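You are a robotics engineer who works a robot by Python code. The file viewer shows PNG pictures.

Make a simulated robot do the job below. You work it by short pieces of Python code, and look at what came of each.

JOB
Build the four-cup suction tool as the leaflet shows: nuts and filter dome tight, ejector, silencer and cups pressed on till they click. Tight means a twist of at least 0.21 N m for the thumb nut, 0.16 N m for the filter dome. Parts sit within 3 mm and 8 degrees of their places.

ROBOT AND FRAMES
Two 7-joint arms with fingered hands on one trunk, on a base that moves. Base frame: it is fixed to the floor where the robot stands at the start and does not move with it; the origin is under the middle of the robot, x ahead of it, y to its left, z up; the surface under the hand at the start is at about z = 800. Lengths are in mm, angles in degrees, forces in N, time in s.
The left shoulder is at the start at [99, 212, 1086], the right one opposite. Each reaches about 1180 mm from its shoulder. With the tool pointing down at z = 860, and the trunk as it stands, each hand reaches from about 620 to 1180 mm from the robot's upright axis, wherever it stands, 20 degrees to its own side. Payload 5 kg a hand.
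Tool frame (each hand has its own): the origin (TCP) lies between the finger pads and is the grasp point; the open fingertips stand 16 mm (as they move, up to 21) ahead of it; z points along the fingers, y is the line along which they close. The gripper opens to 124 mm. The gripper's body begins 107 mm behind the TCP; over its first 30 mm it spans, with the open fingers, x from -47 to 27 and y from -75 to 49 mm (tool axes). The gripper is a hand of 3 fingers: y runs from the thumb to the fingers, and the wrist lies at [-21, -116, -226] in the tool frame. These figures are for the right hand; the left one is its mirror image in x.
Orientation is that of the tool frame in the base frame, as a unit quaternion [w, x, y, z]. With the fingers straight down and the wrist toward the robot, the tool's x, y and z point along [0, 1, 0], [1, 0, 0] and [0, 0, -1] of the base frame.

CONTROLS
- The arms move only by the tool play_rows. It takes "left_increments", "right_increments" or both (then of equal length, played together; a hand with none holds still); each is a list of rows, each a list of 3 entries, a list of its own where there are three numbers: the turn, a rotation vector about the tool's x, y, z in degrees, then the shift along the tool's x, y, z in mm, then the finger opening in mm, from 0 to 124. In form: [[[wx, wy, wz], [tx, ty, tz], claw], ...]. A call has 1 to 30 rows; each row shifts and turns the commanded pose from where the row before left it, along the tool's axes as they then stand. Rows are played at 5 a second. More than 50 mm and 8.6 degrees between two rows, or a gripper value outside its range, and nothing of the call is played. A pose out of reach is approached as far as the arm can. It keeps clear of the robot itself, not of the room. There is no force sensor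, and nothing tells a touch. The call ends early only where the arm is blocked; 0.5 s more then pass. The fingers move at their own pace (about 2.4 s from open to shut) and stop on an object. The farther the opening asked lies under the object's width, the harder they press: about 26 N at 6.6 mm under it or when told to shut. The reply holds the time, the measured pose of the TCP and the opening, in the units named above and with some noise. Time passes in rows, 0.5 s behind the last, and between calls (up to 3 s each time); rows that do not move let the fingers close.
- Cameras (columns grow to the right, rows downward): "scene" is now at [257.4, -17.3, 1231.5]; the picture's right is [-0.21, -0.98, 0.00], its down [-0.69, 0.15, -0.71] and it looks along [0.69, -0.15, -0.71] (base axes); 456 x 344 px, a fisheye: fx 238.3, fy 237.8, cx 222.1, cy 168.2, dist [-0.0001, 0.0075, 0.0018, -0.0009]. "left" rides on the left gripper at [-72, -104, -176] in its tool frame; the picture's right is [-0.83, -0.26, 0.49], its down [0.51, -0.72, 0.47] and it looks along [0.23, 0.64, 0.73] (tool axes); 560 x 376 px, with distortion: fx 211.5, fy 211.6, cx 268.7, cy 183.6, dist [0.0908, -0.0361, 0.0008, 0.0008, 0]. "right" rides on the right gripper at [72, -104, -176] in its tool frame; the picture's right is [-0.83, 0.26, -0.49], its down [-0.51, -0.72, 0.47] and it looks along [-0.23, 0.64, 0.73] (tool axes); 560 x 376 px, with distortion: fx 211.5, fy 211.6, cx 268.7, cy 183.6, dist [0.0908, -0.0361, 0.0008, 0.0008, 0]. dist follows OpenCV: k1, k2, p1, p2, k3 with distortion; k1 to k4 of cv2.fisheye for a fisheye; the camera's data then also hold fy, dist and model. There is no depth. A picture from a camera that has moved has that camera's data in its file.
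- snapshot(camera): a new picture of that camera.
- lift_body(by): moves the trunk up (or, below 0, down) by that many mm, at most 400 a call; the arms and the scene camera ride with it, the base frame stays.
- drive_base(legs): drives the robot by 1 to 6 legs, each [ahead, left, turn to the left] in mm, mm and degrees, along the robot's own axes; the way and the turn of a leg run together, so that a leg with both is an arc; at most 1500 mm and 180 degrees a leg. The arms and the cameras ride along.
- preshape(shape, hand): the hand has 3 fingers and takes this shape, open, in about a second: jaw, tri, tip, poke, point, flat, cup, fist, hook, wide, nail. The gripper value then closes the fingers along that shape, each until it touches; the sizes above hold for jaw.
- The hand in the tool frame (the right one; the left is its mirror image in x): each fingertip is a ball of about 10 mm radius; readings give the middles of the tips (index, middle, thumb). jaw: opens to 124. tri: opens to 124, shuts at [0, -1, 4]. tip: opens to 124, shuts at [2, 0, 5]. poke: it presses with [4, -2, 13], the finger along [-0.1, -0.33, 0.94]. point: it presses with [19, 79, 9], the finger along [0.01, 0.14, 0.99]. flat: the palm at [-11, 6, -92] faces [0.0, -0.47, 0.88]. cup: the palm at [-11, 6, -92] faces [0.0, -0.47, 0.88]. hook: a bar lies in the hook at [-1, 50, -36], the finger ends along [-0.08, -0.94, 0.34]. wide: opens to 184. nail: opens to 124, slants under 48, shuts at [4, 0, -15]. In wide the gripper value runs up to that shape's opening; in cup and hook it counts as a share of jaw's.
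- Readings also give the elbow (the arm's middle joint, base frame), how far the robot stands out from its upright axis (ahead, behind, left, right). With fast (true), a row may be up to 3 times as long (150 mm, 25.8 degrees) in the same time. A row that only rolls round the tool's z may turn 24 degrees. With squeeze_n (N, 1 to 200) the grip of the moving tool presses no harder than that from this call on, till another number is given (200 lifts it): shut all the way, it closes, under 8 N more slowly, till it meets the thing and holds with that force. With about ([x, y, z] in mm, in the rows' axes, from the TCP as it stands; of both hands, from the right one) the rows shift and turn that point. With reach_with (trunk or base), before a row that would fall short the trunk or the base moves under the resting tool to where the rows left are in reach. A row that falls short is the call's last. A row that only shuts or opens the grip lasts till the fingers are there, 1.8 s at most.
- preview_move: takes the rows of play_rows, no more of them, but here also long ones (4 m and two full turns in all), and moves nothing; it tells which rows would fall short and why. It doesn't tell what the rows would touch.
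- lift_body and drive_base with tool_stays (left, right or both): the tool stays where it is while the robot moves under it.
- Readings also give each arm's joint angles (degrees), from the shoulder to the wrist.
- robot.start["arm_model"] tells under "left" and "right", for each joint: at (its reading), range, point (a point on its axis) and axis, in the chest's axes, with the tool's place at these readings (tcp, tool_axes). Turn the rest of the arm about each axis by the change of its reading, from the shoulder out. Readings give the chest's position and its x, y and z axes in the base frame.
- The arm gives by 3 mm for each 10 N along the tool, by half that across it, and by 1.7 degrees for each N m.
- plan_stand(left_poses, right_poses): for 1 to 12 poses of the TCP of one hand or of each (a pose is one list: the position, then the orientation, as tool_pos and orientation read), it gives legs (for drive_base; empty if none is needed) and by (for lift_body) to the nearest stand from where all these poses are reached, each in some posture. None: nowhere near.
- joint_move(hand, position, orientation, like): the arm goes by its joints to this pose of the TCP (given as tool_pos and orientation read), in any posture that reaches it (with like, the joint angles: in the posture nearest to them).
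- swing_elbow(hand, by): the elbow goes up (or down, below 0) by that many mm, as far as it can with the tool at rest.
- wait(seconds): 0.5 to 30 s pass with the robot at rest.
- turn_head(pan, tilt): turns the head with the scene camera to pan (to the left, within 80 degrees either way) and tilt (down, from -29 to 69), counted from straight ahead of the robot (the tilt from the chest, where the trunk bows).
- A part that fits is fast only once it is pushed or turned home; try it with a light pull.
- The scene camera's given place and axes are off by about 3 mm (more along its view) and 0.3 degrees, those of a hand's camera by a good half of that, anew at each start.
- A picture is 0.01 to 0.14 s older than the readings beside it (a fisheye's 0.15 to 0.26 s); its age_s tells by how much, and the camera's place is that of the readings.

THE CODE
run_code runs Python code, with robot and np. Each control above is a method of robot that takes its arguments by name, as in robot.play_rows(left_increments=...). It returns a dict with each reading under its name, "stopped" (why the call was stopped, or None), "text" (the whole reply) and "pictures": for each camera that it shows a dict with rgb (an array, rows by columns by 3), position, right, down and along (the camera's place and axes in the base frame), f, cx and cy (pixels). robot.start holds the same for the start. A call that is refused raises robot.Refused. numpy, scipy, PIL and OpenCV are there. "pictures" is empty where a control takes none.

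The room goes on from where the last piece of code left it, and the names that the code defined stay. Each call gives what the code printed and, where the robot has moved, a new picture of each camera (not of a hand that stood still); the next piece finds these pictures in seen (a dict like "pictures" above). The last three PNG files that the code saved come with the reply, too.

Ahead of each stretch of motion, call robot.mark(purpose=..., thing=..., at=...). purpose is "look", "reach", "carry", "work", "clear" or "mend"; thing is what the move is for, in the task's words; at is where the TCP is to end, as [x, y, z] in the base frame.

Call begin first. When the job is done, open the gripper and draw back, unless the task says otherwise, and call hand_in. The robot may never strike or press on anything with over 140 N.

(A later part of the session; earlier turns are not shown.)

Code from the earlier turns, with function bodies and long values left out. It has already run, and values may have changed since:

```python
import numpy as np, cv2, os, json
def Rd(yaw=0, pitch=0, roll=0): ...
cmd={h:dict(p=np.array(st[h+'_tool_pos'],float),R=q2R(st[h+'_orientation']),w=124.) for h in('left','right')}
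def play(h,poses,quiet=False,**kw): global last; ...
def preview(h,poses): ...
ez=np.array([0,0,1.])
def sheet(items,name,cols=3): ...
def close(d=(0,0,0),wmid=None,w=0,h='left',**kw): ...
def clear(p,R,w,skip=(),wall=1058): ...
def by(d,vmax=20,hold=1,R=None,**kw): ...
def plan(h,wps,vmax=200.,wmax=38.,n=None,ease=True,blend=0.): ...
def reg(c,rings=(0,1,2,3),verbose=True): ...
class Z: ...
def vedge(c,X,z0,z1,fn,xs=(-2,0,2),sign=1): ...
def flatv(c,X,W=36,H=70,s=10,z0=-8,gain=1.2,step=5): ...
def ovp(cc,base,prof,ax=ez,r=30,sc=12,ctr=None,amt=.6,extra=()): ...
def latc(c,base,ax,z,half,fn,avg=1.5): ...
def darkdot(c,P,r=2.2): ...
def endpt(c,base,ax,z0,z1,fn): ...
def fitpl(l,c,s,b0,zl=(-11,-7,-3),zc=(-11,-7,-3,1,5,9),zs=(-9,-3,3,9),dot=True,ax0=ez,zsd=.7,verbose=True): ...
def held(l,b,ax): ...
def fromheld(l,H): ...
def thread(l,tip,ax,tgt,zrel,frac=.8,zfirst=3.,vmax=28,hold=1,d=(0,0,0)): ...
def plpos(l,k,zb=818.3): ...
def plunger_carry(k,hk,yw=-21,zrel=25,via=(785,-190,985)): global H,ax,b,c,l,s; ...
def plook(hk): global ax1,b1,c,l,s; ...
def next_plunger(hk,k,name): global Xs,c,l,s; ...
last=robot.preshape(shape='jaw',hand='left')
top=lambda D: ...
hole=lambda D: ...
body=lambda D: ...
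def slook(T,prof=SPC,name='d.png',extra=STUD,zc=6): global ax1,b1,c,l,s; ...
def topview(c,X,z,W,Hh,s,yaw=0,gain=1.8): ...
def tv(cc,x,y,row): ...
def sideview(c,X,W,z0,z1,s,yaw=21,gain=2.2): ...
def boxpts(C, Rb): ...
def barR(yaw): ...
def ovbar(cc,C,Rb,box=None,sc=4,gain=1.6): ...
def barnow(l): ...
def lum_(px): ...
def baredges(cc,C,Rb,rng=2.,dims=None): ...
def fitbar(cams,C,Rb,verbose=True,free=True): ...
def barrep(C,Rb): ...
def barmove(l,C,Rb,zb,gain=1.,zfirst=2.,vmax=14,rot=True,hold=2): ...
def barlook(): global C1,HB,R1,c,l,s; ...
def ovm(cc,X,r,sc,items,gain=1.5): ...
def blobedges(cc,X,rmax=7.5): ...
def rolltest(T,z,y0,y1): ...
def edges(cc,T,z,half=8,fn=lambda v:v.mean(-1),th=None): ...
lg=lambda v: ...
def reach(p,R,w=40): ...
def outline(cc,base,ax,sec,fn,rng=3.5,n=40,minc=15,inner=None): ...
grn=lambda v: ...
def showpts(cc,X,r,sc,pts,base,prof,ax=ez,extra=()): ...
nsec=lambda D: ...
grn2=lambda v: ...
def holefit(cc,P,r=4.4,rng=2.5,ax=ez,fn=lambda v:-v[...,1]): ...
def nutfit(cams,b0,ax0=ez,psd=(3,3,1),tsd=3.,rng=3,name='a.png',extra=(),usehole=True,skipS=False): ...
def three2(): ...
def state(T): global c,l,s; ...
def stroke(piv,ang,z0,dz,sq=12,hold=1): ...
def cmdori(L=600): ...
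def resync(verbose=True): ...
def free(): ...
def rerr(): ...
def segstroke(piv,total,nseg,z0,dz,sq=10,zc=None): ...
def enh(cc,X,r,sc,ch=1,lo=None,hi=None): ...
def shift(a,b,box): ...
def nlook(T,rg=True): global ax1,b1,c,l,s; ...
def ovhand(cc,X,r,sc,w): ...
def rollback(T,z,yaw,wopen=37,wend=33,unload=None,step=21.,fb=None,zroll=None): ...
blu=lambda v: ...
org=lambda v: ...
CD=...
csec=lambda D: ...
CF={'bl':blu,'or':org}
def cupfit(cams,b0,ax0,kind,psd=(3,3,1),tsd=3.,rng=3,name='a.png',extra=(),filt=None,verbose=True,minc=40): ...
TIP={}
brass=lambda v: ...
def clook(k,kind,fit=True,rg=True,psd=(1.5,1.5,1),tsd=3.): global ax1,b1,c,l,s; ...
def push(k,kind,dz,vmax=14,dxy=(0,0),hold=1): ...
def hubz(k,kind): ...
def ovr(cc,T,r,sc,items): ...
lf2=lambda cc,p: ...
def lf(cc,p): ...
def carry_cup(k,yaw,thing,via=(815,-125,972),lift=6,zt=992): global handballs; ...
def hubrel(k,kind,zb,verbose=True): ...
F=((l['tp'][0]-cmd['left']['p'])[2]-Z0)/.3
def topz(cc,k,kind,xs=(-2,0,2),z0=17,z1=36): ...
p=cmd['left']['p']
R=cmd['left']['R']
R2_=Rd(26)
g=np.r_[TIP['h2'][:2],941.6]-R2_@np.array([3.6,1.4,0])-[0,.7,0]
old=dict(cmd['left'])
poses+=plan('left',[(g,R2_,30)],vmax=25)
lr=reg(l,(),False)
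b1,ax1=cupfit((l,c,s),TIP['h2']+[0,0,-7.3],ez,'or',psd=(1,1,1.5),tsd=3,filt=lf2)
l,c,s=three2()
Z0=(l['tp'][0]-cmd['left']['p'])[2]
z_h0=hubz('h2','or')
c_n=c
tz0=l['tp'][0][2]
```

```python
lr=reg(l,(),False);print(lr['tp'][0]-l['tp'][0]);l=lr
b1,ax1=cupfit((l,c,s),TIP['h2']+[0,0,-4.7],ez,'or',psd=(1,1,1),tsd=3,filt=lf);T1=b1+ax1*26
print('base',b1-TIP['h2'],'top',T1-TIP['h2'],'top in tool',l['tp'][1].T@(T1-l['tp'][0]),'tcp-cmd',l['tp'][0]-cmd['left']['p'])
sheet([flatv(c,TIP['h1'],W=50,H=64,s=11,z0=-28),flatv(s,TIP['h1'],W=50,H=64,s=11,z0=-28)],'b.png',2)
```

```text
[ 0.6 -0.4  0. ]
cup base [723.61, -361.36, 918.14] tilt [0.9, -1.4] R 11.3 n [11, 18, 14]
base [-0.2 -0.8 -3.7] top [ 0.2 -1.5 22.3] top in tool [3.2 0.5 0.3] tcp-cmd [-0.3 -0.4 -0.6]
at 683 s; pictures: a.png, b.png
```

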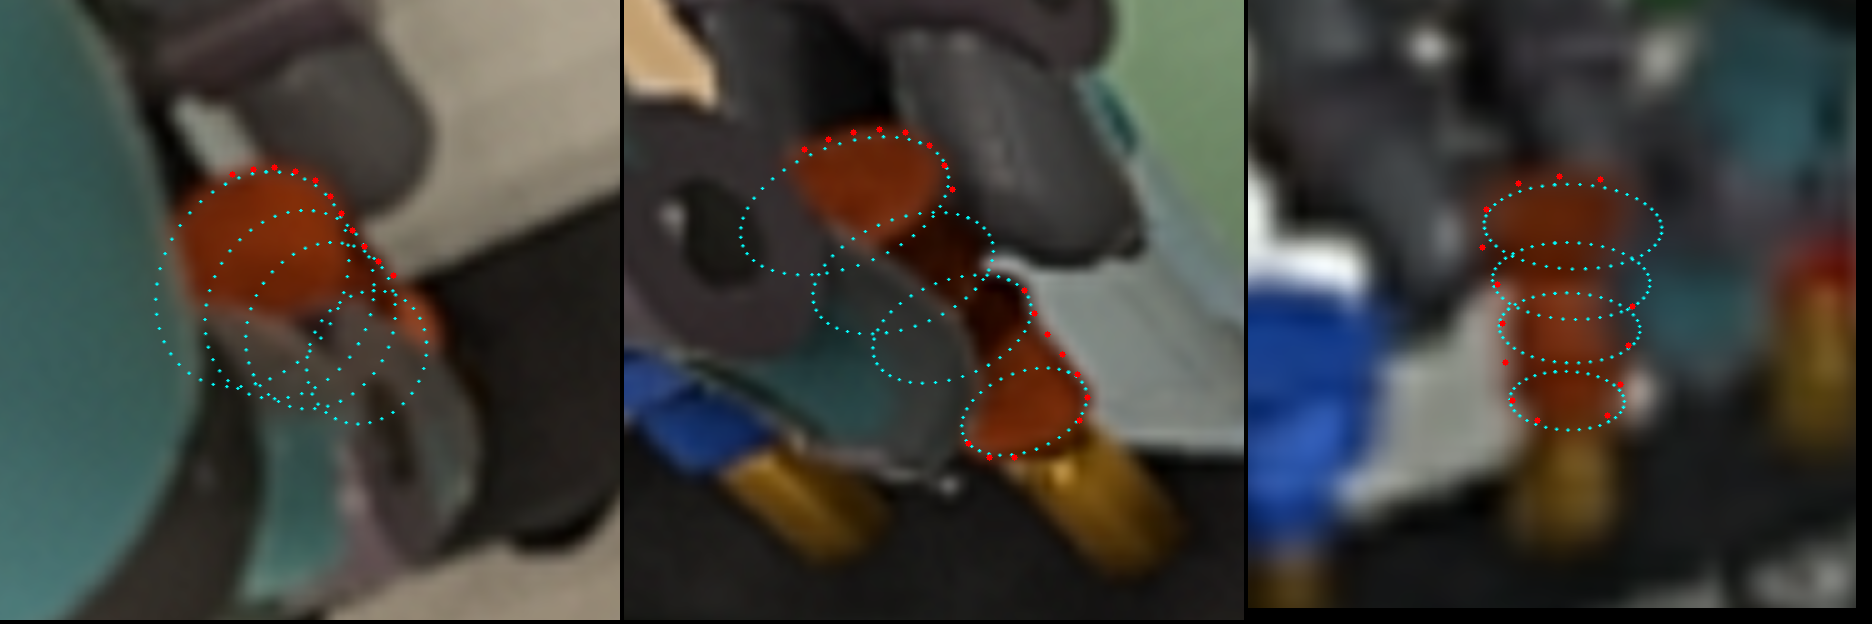

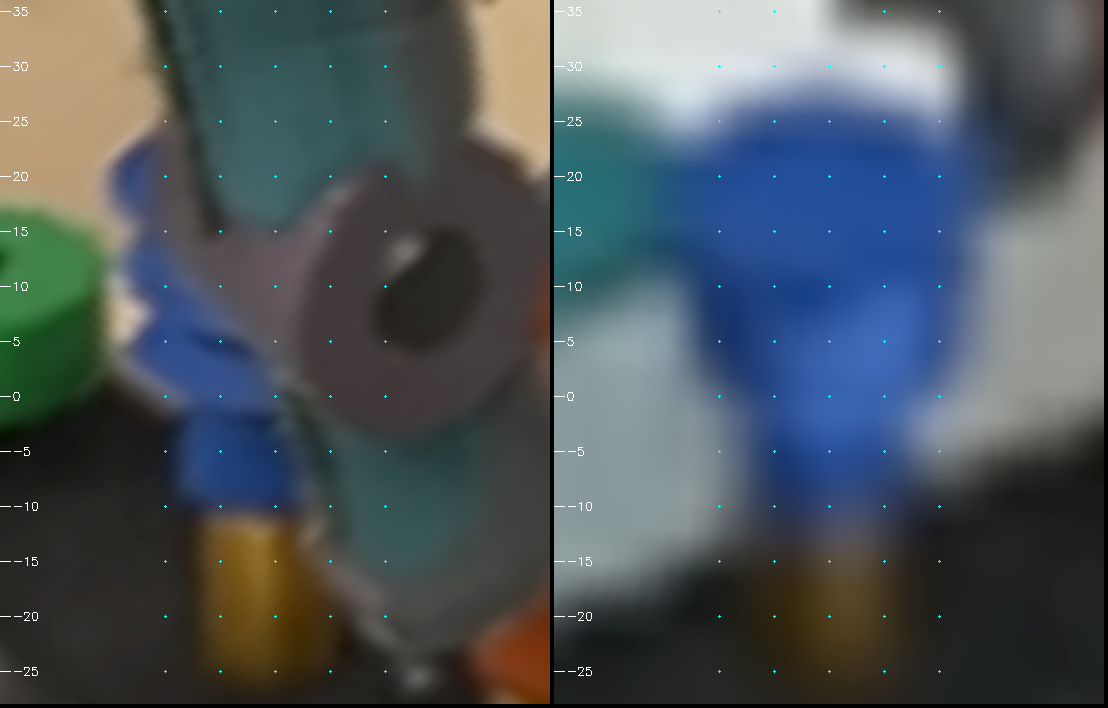

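```python
robot.mark(purpose='mend',thing='orange cup',at=(TIP['h2']+[0,0,26]).round().tolist())
p=cmd['left']['p']+[-0.3,0.6,0];R=cmd['left']['R']
poses=[(p+[0,0,-1.7],R,0),(p+[0,0,-3.0],R,0),(p+[0,0,-3.0],R,22),(p+[0,0.3,0.6],R,22),(p+[0,0.3,3.9],R,22)]
assert 'every row is in reach' in preview('left',poses)
play('left',poses,quiet=True);resync()
l,c,s=three2();lr=reg(l,(),False);print(lr['tp'][0]-l['tp'][0]);l=lr
b1,ax1=cupfit((l,c,s),TIP['h2']+[0,0,-7.3],ez,'or',psd=(1,1,.5),tsd=3,filt=lf2);T1=b1+ax1*26
print('base',b1-TIP['h2'],'top',T1-TIP['h2'],'top in tool',l['tp'][1].T@(T1-l['tp'][0]),'axis in tool',l['tp'][1].T@(TIP['h2']+[0,0,18.7]-l['tp'][0]),'tcp-cmd',l['tp'][0]-cmd['left']['p'],hubz('h2','or'),last['left_fingertips'])
sheet([flatv(c,TIP['h2'],W=50,H=64,s=11,z0=-28),flatv(s,TIP['h2'],W=50,H=64,s=11,z0=-28)],'b.png',2)
```

```text
ori resync [0.01, 0.01, -0.0]
resync [-0.1 -0.1 -0.3] spread [[0.5, 0.0, -0.6], [-0.1, 0.2, 0.2], [-0.4, -0.2, 0.5]] rot [0.25, 0.01, 0.08]
tcp [722.55, -362.98, 948.11] tcp-cmd [-2.3  1.  -0.5]
[ 0.4 -0.2 -0.4]
cup base [723.13, -361.64, 916.07] tilt [-0.7, 0.8] R 11.2 n [18, 30, 16]
base [-0.7 -1.1 -5.7] top [-1.  -0.8 20.3] top in tool [1.8 0.7 5.7] axis in tool [2.  2.  7.2] tcp-cmd [-2.   0.7 -0.9] -6.44 [[-8.4, 19.5, 4.3], [16.2, 21.0, 5.1], [0.3, -21.7, 3.4]]
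at 685 s; pictures: scene, left, a.png, b.png
```

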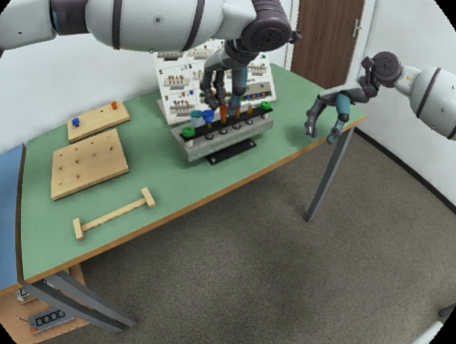

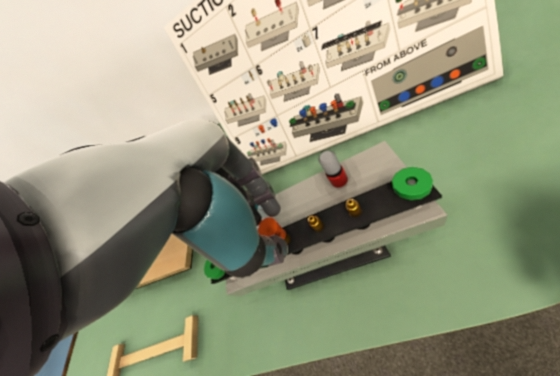

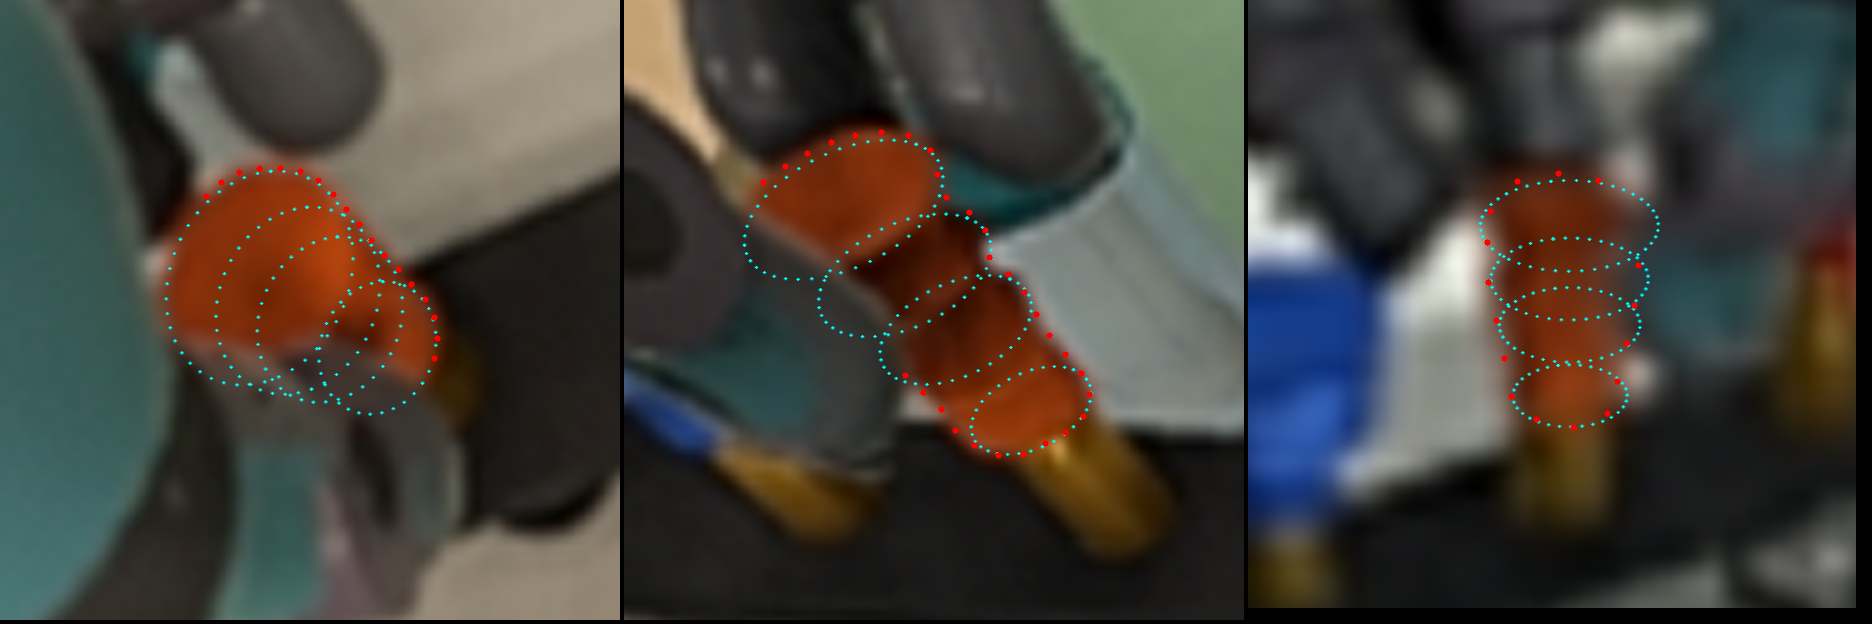

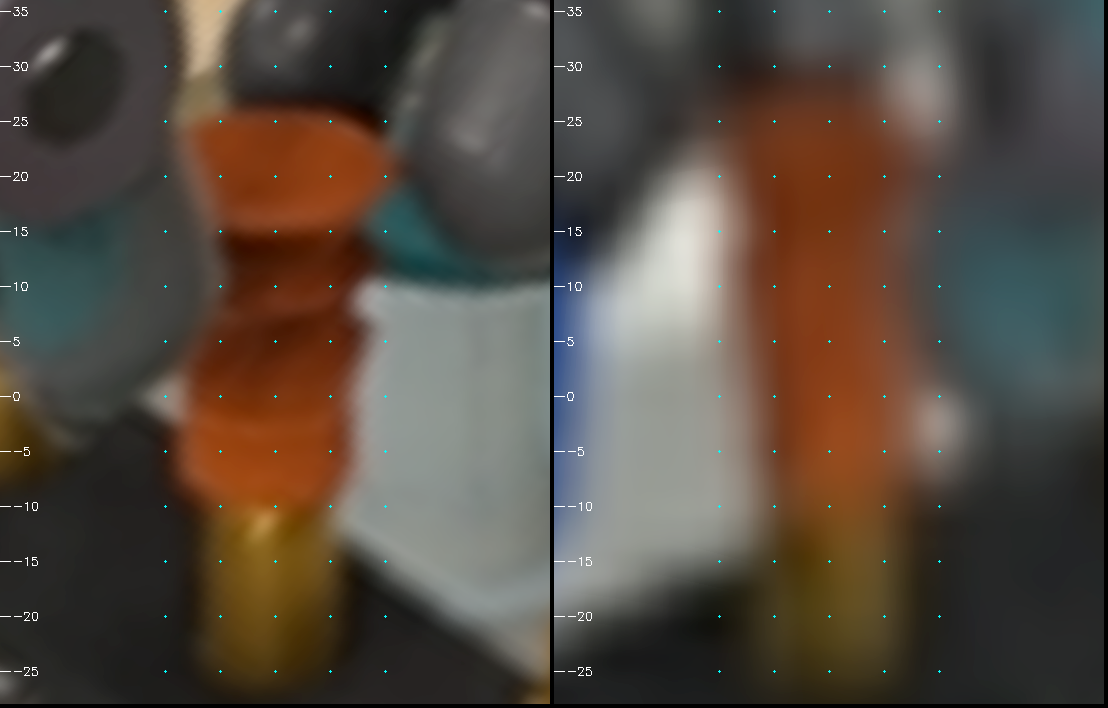

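```python
CD['or']['H']=26.7
close(d=(0.6,-0.35,2.0),wmid=19,squeeze_n=24)
l,c,s=three2();lr=reg(l,(),False);print(lr['tp'][0]-l['tp'][0]);l=lr
b1,ax1=cupfit((l,c,s),TIP['h2']+[0,0,-7.],ez,'or',psd=(1,1,.5),tsd=3,filt=lf);T1=b1+ax1*26.7
print('base',b1-TIP['h2'],'top',T1-TIP['h2'],'top in tool',l['tp'][1].T@(T1-l['tp'][0]),'tcp-cmd',l['tp'][0]-cmd['left']['p'],hubz('h2','or'),last['left_fingertips'])
sheet([flatv(c,TIP['h2'],W=50,H=64,s=11,z0=-28),flatv(s,TIP['h2'],W=50,H=64,s=11,z0=-28)],'b.png',2)
```

```text
t=686.1 closed pos [ 723.9 -363.8  949.3] bias [-1.6  0.5 -1.3] w 19.2 tips [[-8.1, 15.3, 3.9], [16.4, 16.6, 3.4], [-1.3, -16.7, 1.6]] None
tcp [723.4, -363.22, 949.73] tcp-cmd [-2.1  1.1 -0.9]
[ 0.7 -0.1  0.3]
cup base [724.23, -360.37, 916.46] tilt [-2.5, 0.7] R 11.1 n [14, 27, 12]
base [ 0.4  0.1 -5.4] top [-0.8  0.5 21.3] top in tool [3.4 0.5 7. ] tcp-cmd [-1.4  1.  -0.5] -5.09 [[-8.1, 15.3, 3.9], [16.4, 16.6, 3.4], [-1.3, -16.7, 1.6]]
at 686 s; pictures: scene, left, a.png, b.png
```

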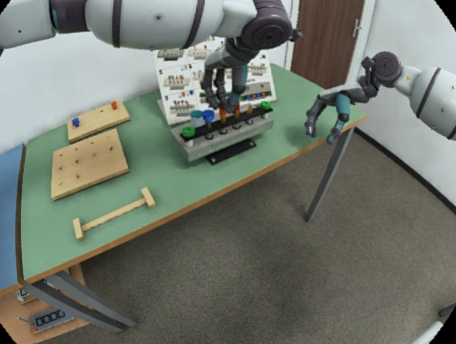

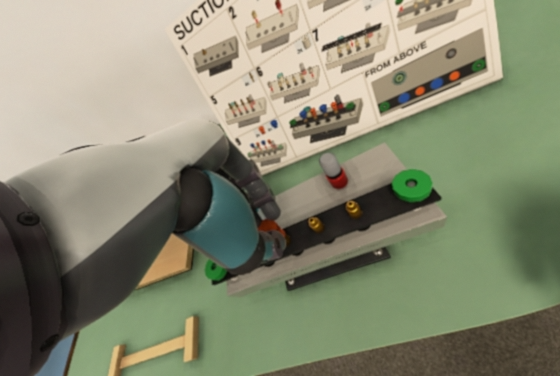

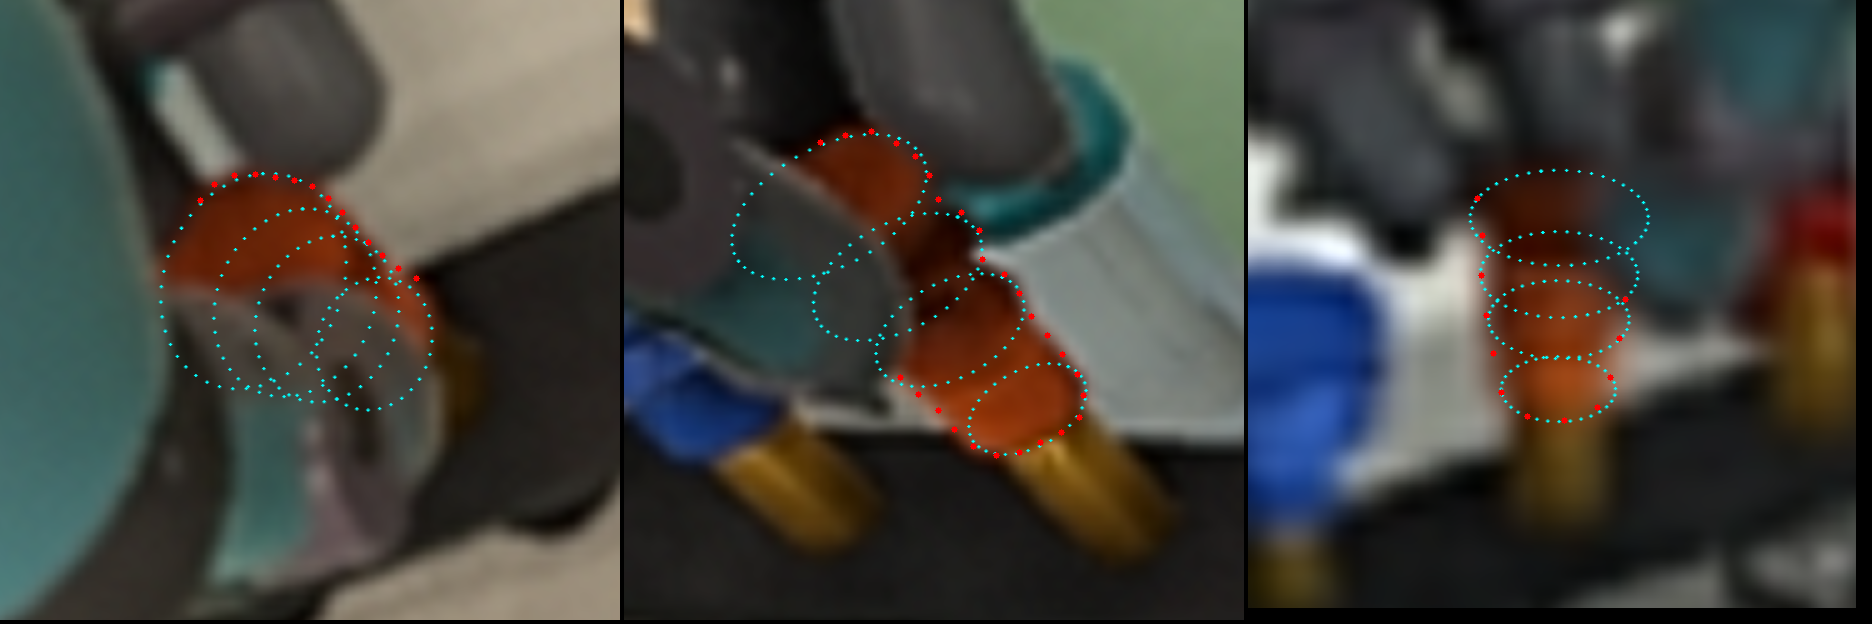

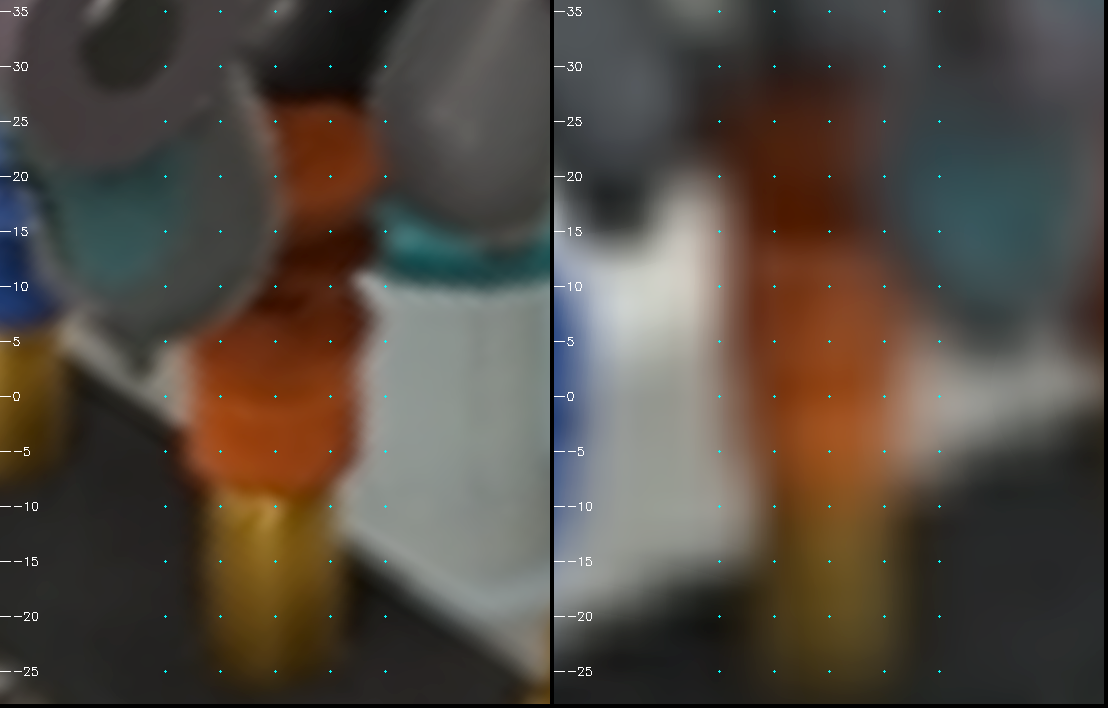

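```python
robot.mark(purpose='work',thing='orange cup',at=(TIP['h2']+[0,0,25]).round().tolist())
H=held(l,TIP['h2']+[0.3,0,-5.1],ez);Z0=-0.3
push('h2','or',12.5,vmax=16,dxy=(0.3,0.2),hold=0);print('hub z',hubz('h2','or'))
```

```text
t=687.6 rows 6 pos [ 724.9 -365.5  946.9] read-cmd [-0.9 -1.4  8.8] rot [-0.03, -0.22, -0.02] w 16.1 None J [148, 10, -104, 99, 75, -91, 113]
tcp [723.78, -364.6, 947.13] tcp-cmd [-2.  -0.5  9. ]
reg shift [0.8 0.2 0.8]
rigid [0.96, -1.14, -7.24] tilt [-0.3  0.1] 16.1 [[-8.4, 13.6, 3.5], [14.3, 17.1, 4.0], [0.0, -15.6, 2.4]]
FORCE 33.8 cmd base -17.4
hub z -7.3
at 688 s; pictures: scene, b.png
```

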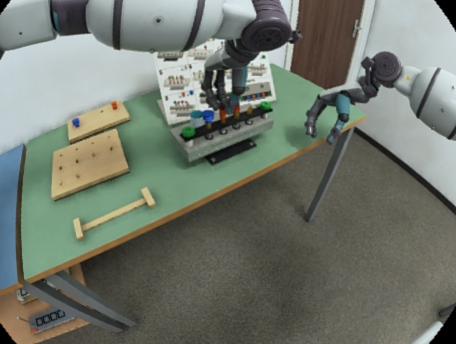

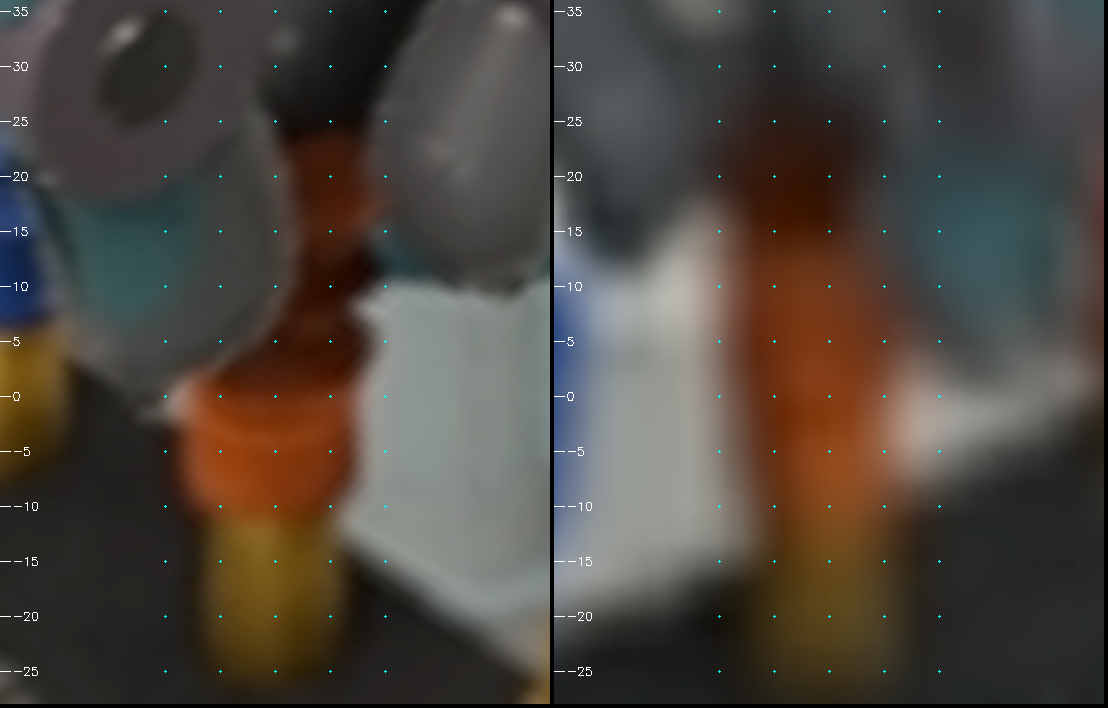

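```python
push('h2','or',5.8,vmax=12,dxy=(0.0,-0.5),hold=1);print('hub z',hubz('h2','or'));tzp=l['tp'][0][2]
```

```text
t=688.9 rows 6 pos [ 725.  -364.6  947.4] read-cmd [-0.8  0.  15.1] rot [0.1, -0.44, 0.14] w 16.6 None J [148, 10, -104, 99, 75, -91, 113]
tcp [724.79, -364.73, 946.94] tcp-cmd [-1.  -0.2 14.6]
reg shift [ 0.2 -0.6  0.3]
rigid [1.51, -2.06, -7.96] tilt [-0.6  0.1] 16.6 [[-8.4, 13.6, 3.5], [15.3, 15.9, 3.1], [0.0, -15.6, 2.4]]
FORCE 50.7 cmd base -23.2
hub z -7.84
at 689 s; pictures: scene, b.png
```

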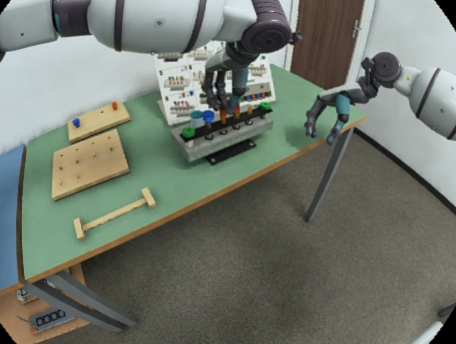

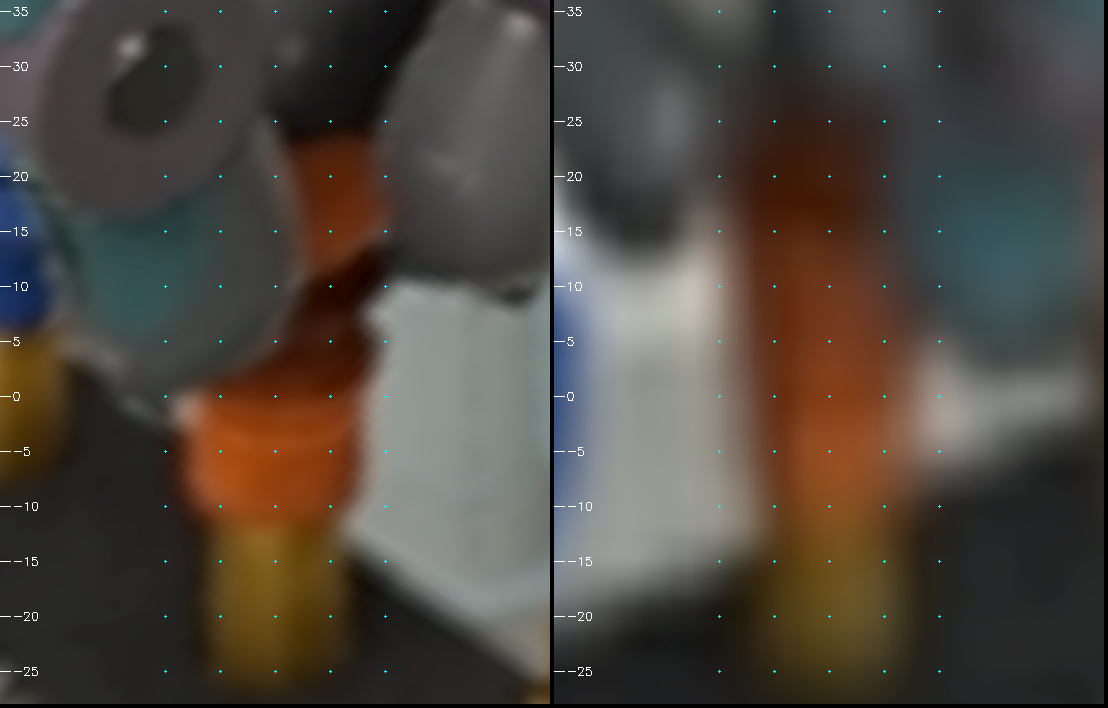

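```python
c_p=c
push('h2','or',-(950.9-cmd['left']['p'][2]),vmax=26,dxy=(-0.3,0.4),hold=1);print('hub z',hubz('h2','or'),l['tp'][0][2])
sheet([flatv(cc,TIP['h2'],W=36,H=56,s=12,z0=-28,gain=1.6) for cc in(c_p,c)],'a.png',2)
```

```text
t=690.6 rows 7 pos [ 725.8 -362.9  949.4] read-cmd [ 0.3  1.3 -1.5] rot [0.09, -0.03, -0.02] w 15.8 None J [148, 10, -104, 99, 76, -91, 112]
tcp [724.72, -363.24, 949.78] tcp-cmd [-0.8  0.9 -1.1]
reg shift [ 0.5 -0.7 -0.1]
rigid [1.47, -0.68, -5.53] tilt [-0.1  0.1] 15.8 [[-8.4, 13.6, 3.5], [15.2, 15.9, 3.6], [0.0, -15.6, 2.4]]
FORCE -3.2 cmd base -4.6
hub z -6.13 949.6521764532774
at 691 s; pictures: scene, b.png, a.png
```

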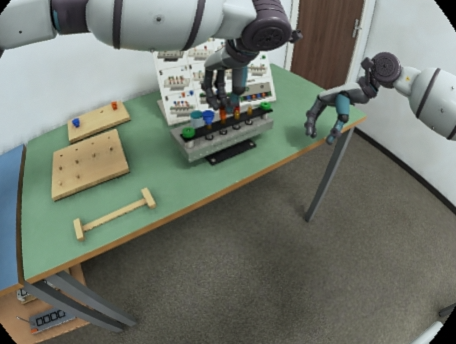

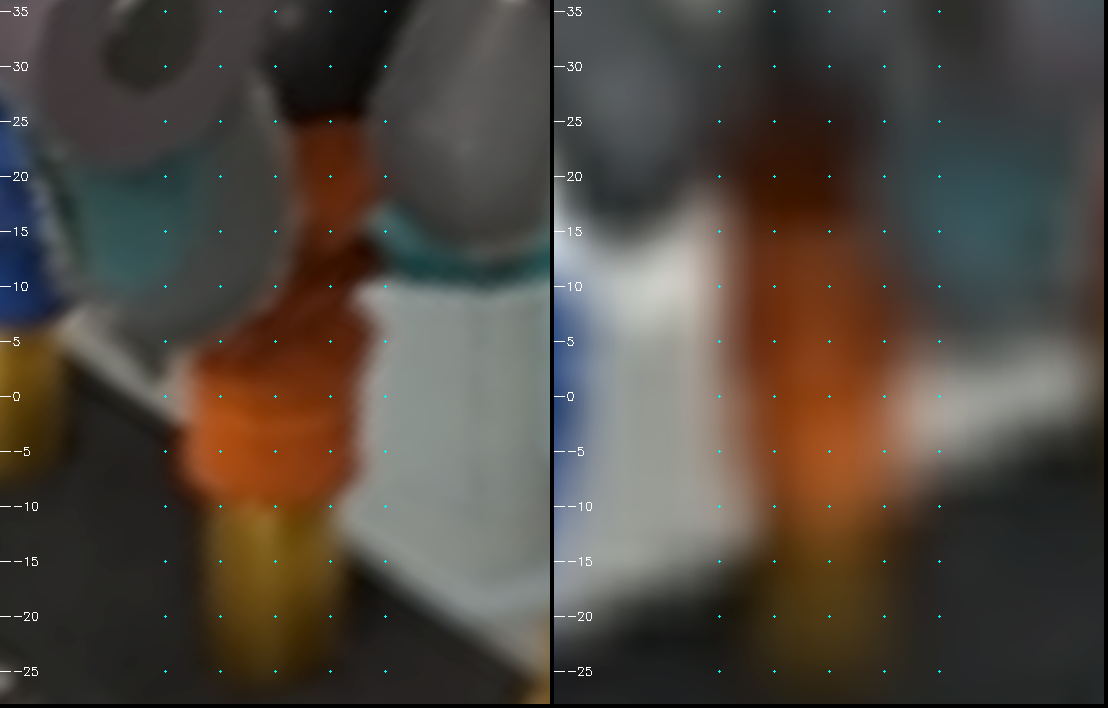

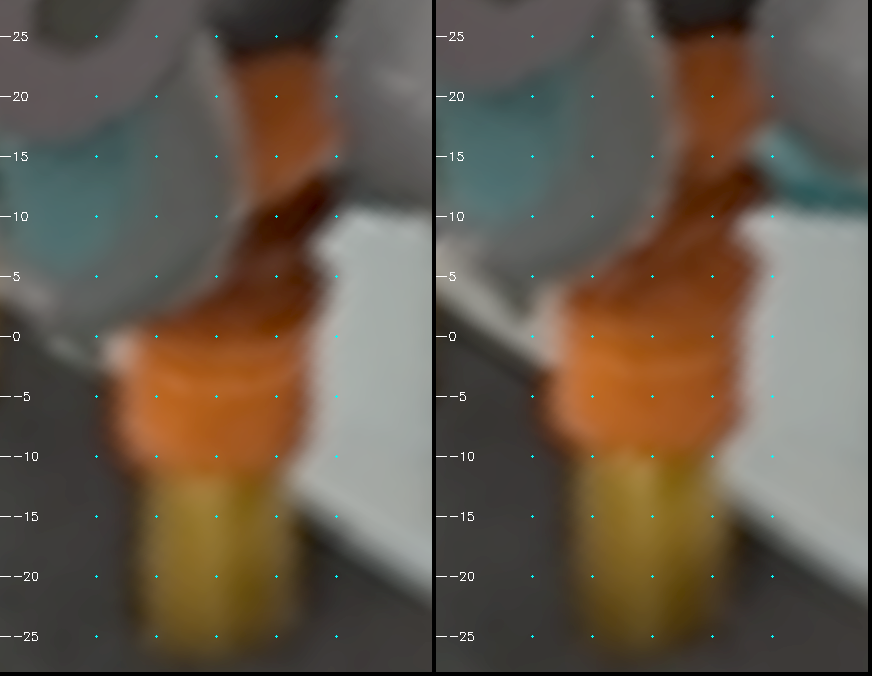

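```python
c_p=c;tz0=l['tp'][0][2]
push('h2','or',-1.6,vmax=8,hold=1);print('hub z',hubz('h2','or'),'hand rose',l['tp'][0][2]-tz0)
sheet([flatv(cc,TIP['h2'],W=36,H=56,s=12,z0=-28,gain=1.6) for cc in(c_p,c)],'a.png',2)
```

```text
t=691.6 rows 3 pos [ 724.2 -364.3  953.5] read-cmd [-1.3 -0.1  1. ] rot [0.03, -0.13, 0.14] w 12.9 None J [148, 10, -104, 99, 76, -91, 112]
tcp [724.13, -363.92, 953.54] tcp-cmd [-1.4  0.3  1. ]
reg shift [ 1.5 -0.3 -0.4]
rigid [1.99, -0.92, -2.02] tilt [-0.2  0.1] 12.9 [[-8.0, 9.1, 2.4], [16.4, 15.4, 3.9], [-1.3, -8.4, 1.4]]
FORCE 3.2 cmd base -3.0
hub z -6.69 hand rose 3.4989016844135676
at 692 s; pictures: scene, left, b.png, a.png
```

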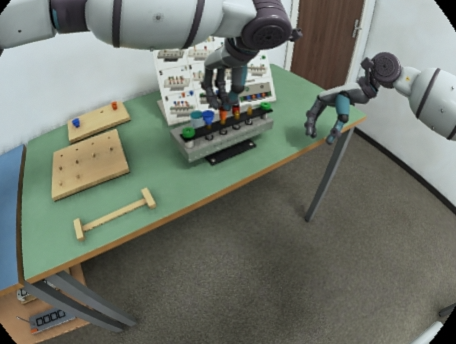

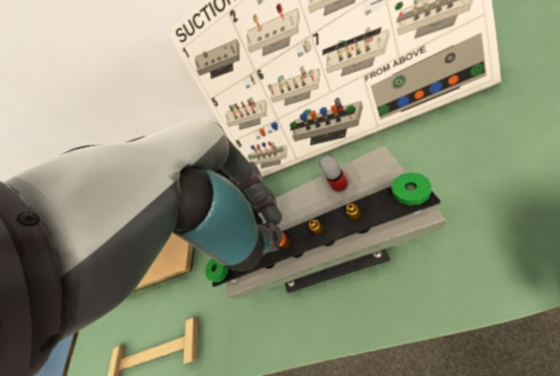

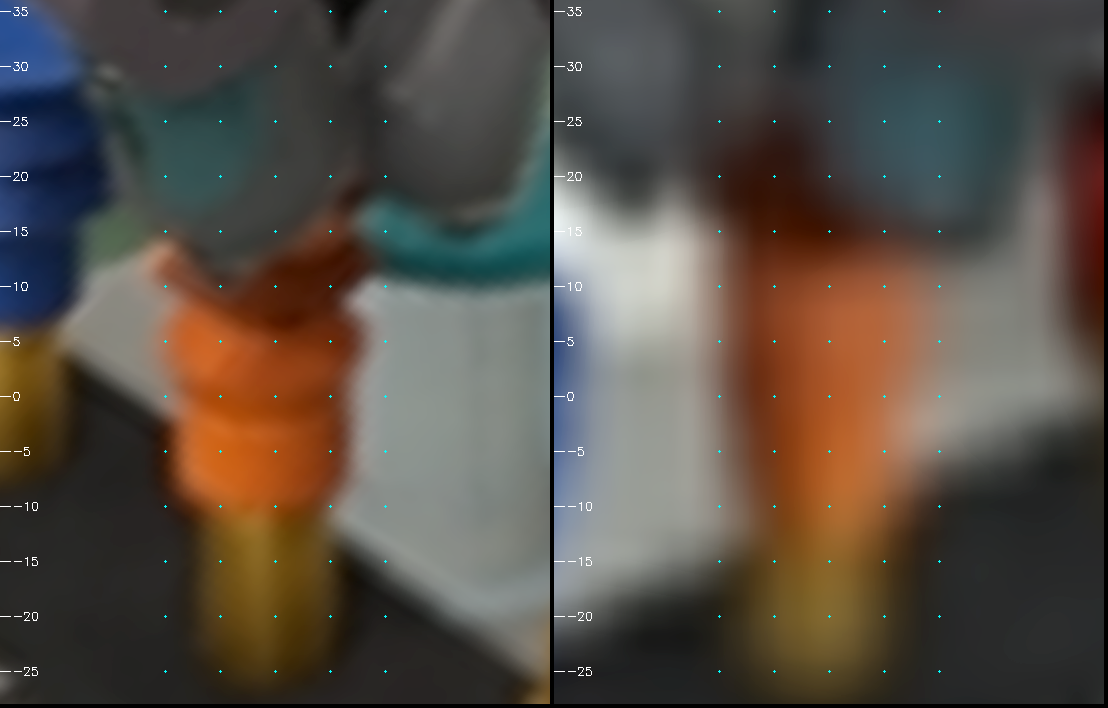

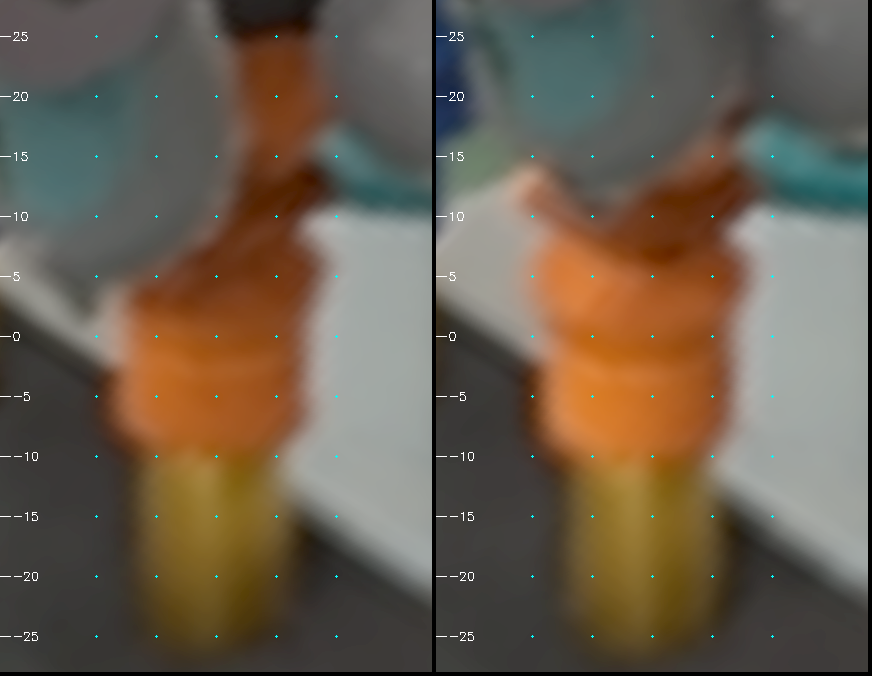

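```python
def regrip_pull(k,kind,wopen,pull=3.4,sq=14,yaw=None):
    global l,c,s,H,Z0,c_n
    p=cmd['left']['p'];R=cmd['left']['R'];R2_=R if yaw is None else Rd(yaw)
    top=TIP[k][2]-7.3+CD[kind]['H']
    g=np.r_[TIP[k][:2],top-0.3]-R2_@np.array([3.6,0.5,0])-[-.7,.5,-.3]
    poses=[(p,R,wopen)];old=dict(cmd['left']);cmd['left']['w']=wopen;poses+=plan('left',[(g,R2_,wopen-3)],vmax=28);cmd['left'].update(old)
    assert 'every row is in reach' in preview('left',poses)
    play('left',poses,quiet=True);resync(False)
    l,c,s=three2();print('free: hub z',hubz(k,kind),'axis in tool',l['tp'][1].T@(np.r_[TIP[k][:2],top]-l['tp'][0]))
    c_f=c
    close(squeeze_n=sq)
    l,c,s=three2();Z0=(l['tp'][0]-cmd['left']['p'])[2];print('gripped: hub z',hubz(k,kind));c_n=c;tz0=l['tp'][0][2]
    H=held(l,TIP[k]+[0,0,-7.3],ez)
    by((0,0,pull),vmax=8,hold=1)
    clook(k,kind,fit=False,rg=False);print('hand rose',l['tp'][0][2]-tz0,'hub z',hubz(k,kind))
    sheet([flatv(cc,TIP[k],W=36,H=56,s=12,z0=-28,gain=1.6) for cc in(c_f,c_n,c)],'a.png',3)
regrip_pull('h2','or',30)
```

```text
tcp [725.88, -362.5, 940.76] tcp-cmd [-0.2  1.5 -0.4]
free: hub z -7.31 axis in tool [ 2.7 -1.  -0.5]
t=695.2 closed pos [ 727.3 -362.8  941. ] bias [ 1.2  1.2 -0.2] w 11.1 tips [[-7.7, 11.6, 5.4], [15.1, 14.6, 5.2], [-0.4, -16.8, 2.7]] None
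tcp [726.13, -362.51, 940.62] tcp-cmd [ 0.1  1.5 -0.6]
gripped: hub z -6.28
t=696.8 rows 6 pos [ 724.3 -363.3  945.1] read-cmd [-1.8  0.7  0.5] rot [0.12, -0.18, 0.13] w 10.2 None J [148, 10, -104, 99, 75, -91, 113]
tcp [723.75, -363.15, 944.47] tcp-cmd [-2.3  0.9 -0.1]
rigid [-2.37, -0.65, -3.45] tilt [-0.  0.] 10.2 [[-7.9, 10.5, 4.9], [15.1, 14.6, 5.2], [-0.4, -16.8, 2.7]]
hand rose 3.84732831923111 hub z -2.17
at 697 s; pictures: scene, left, b.png, a.png
```

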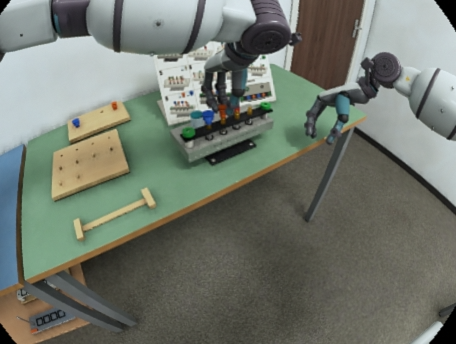

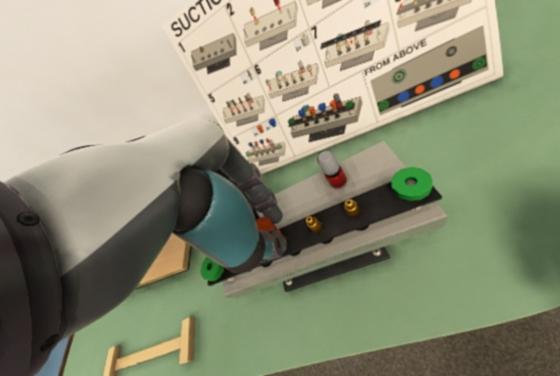

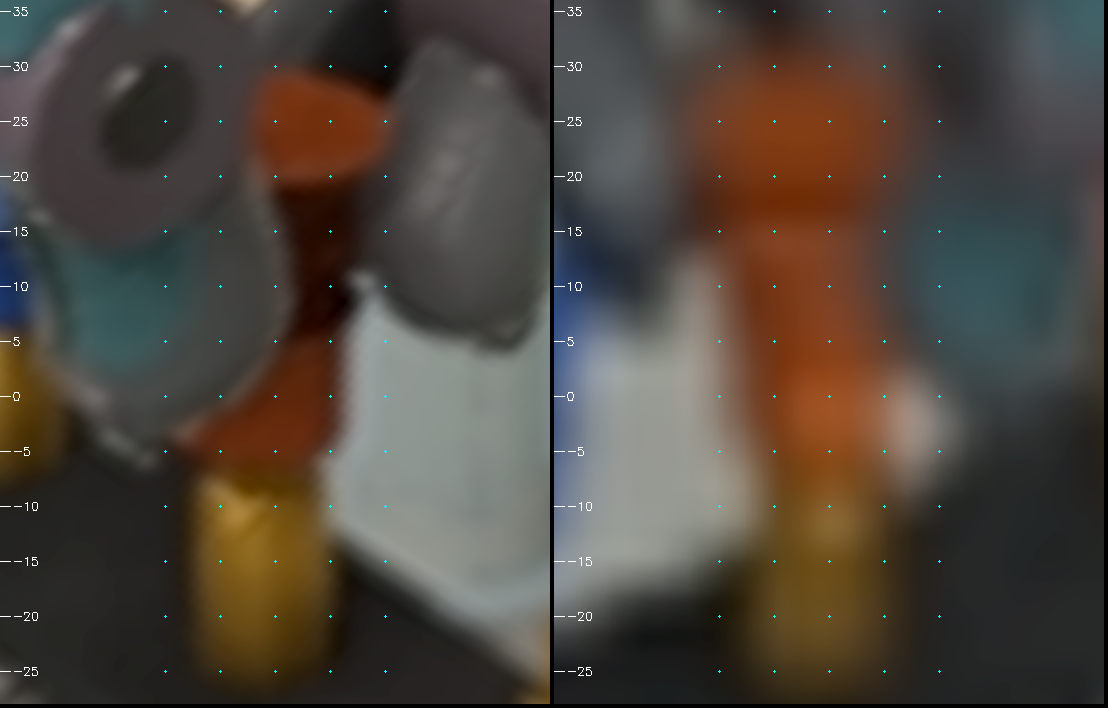

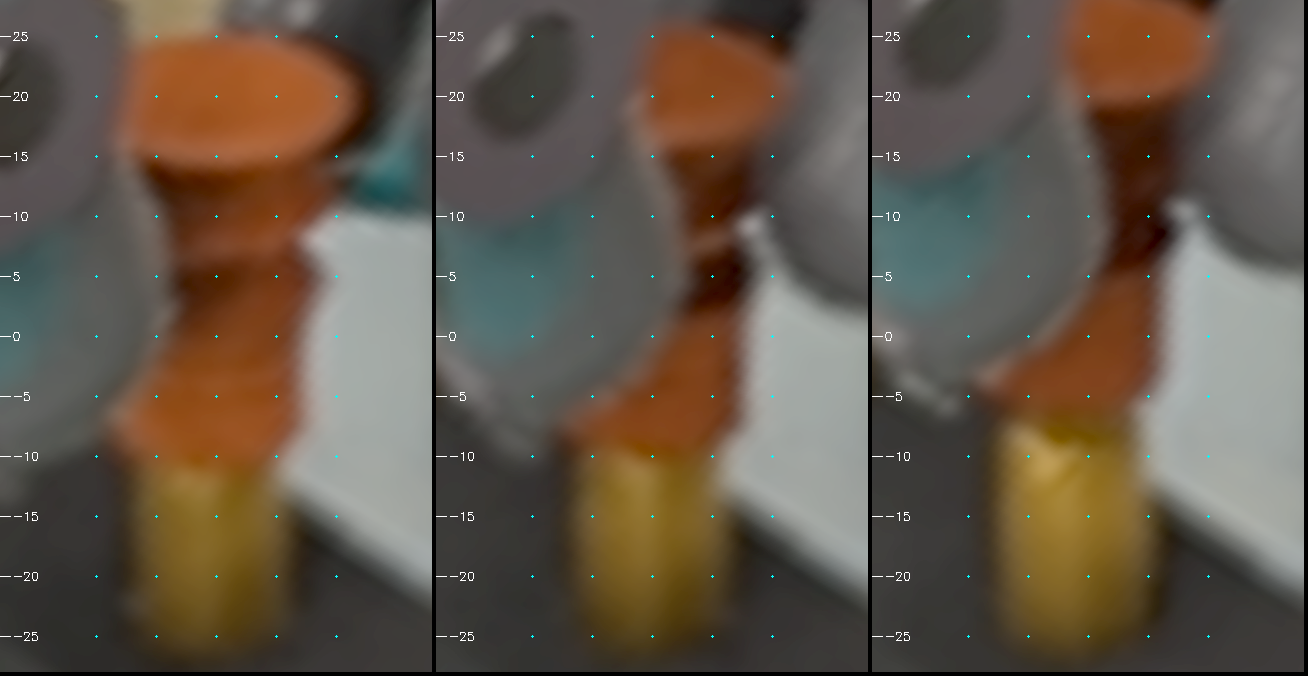

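```python
robot.mark(purpose='mend',thing='orange cup',at=(TIP['h2']+[0,0,20]).round().tolist())
H=held(l,TIP['h2']+[-1.2,0.6,-2.2],ez)
by((0,0,13.5),vmax=26,hold=1)
clook('h2','or',psd=(1.5,1.5,1.5),tsd=4);x=hubrel('h2','or',(b1-TIP['h2'])[2]);print('tcp-cmd',l['tp'][0]-cmd['left']['p'])
```

```text
t=698.3 rows 6 pos [ 725.7 -362.9  959. ] read-cmd [-0.4  1.1  0.9] rot [0.12, -0.18, -0.03] w 10.6 None J [149, 11, -104, 99, 76, -91, 112]
tcp [724.46, -362.65, 959.09] tcp-cmd [-1.6  1.4  1. ]
reg shift [ 0.8 -0.5 -0.7]
rigid [0.24, 0.52, 11.68] tilt [0.1 0.1] 10.6 [[-7.9, 10.5, 4.9], [15.1, 14.6, 5.2], [-0.4, -16.8, 2.7]]
cup base [722.81, -359.03, 933.94] tilt [1.1, -0.3] R 11.2 n [11, 18, 15]
fit [-1.03, 1.48, 12.12] [ 4.8 -0.4 24.4]
[('right', -1.38, 14.2, -1.12, 11.7), ('scene', -2.11, 14.3, -0.22, 10.3)] hub rel [-0.07, 2.04]
tcp-cmd [-0.8  0.8  0.3]
at 698 s; pictures: scene, left, a.png, b.png
```

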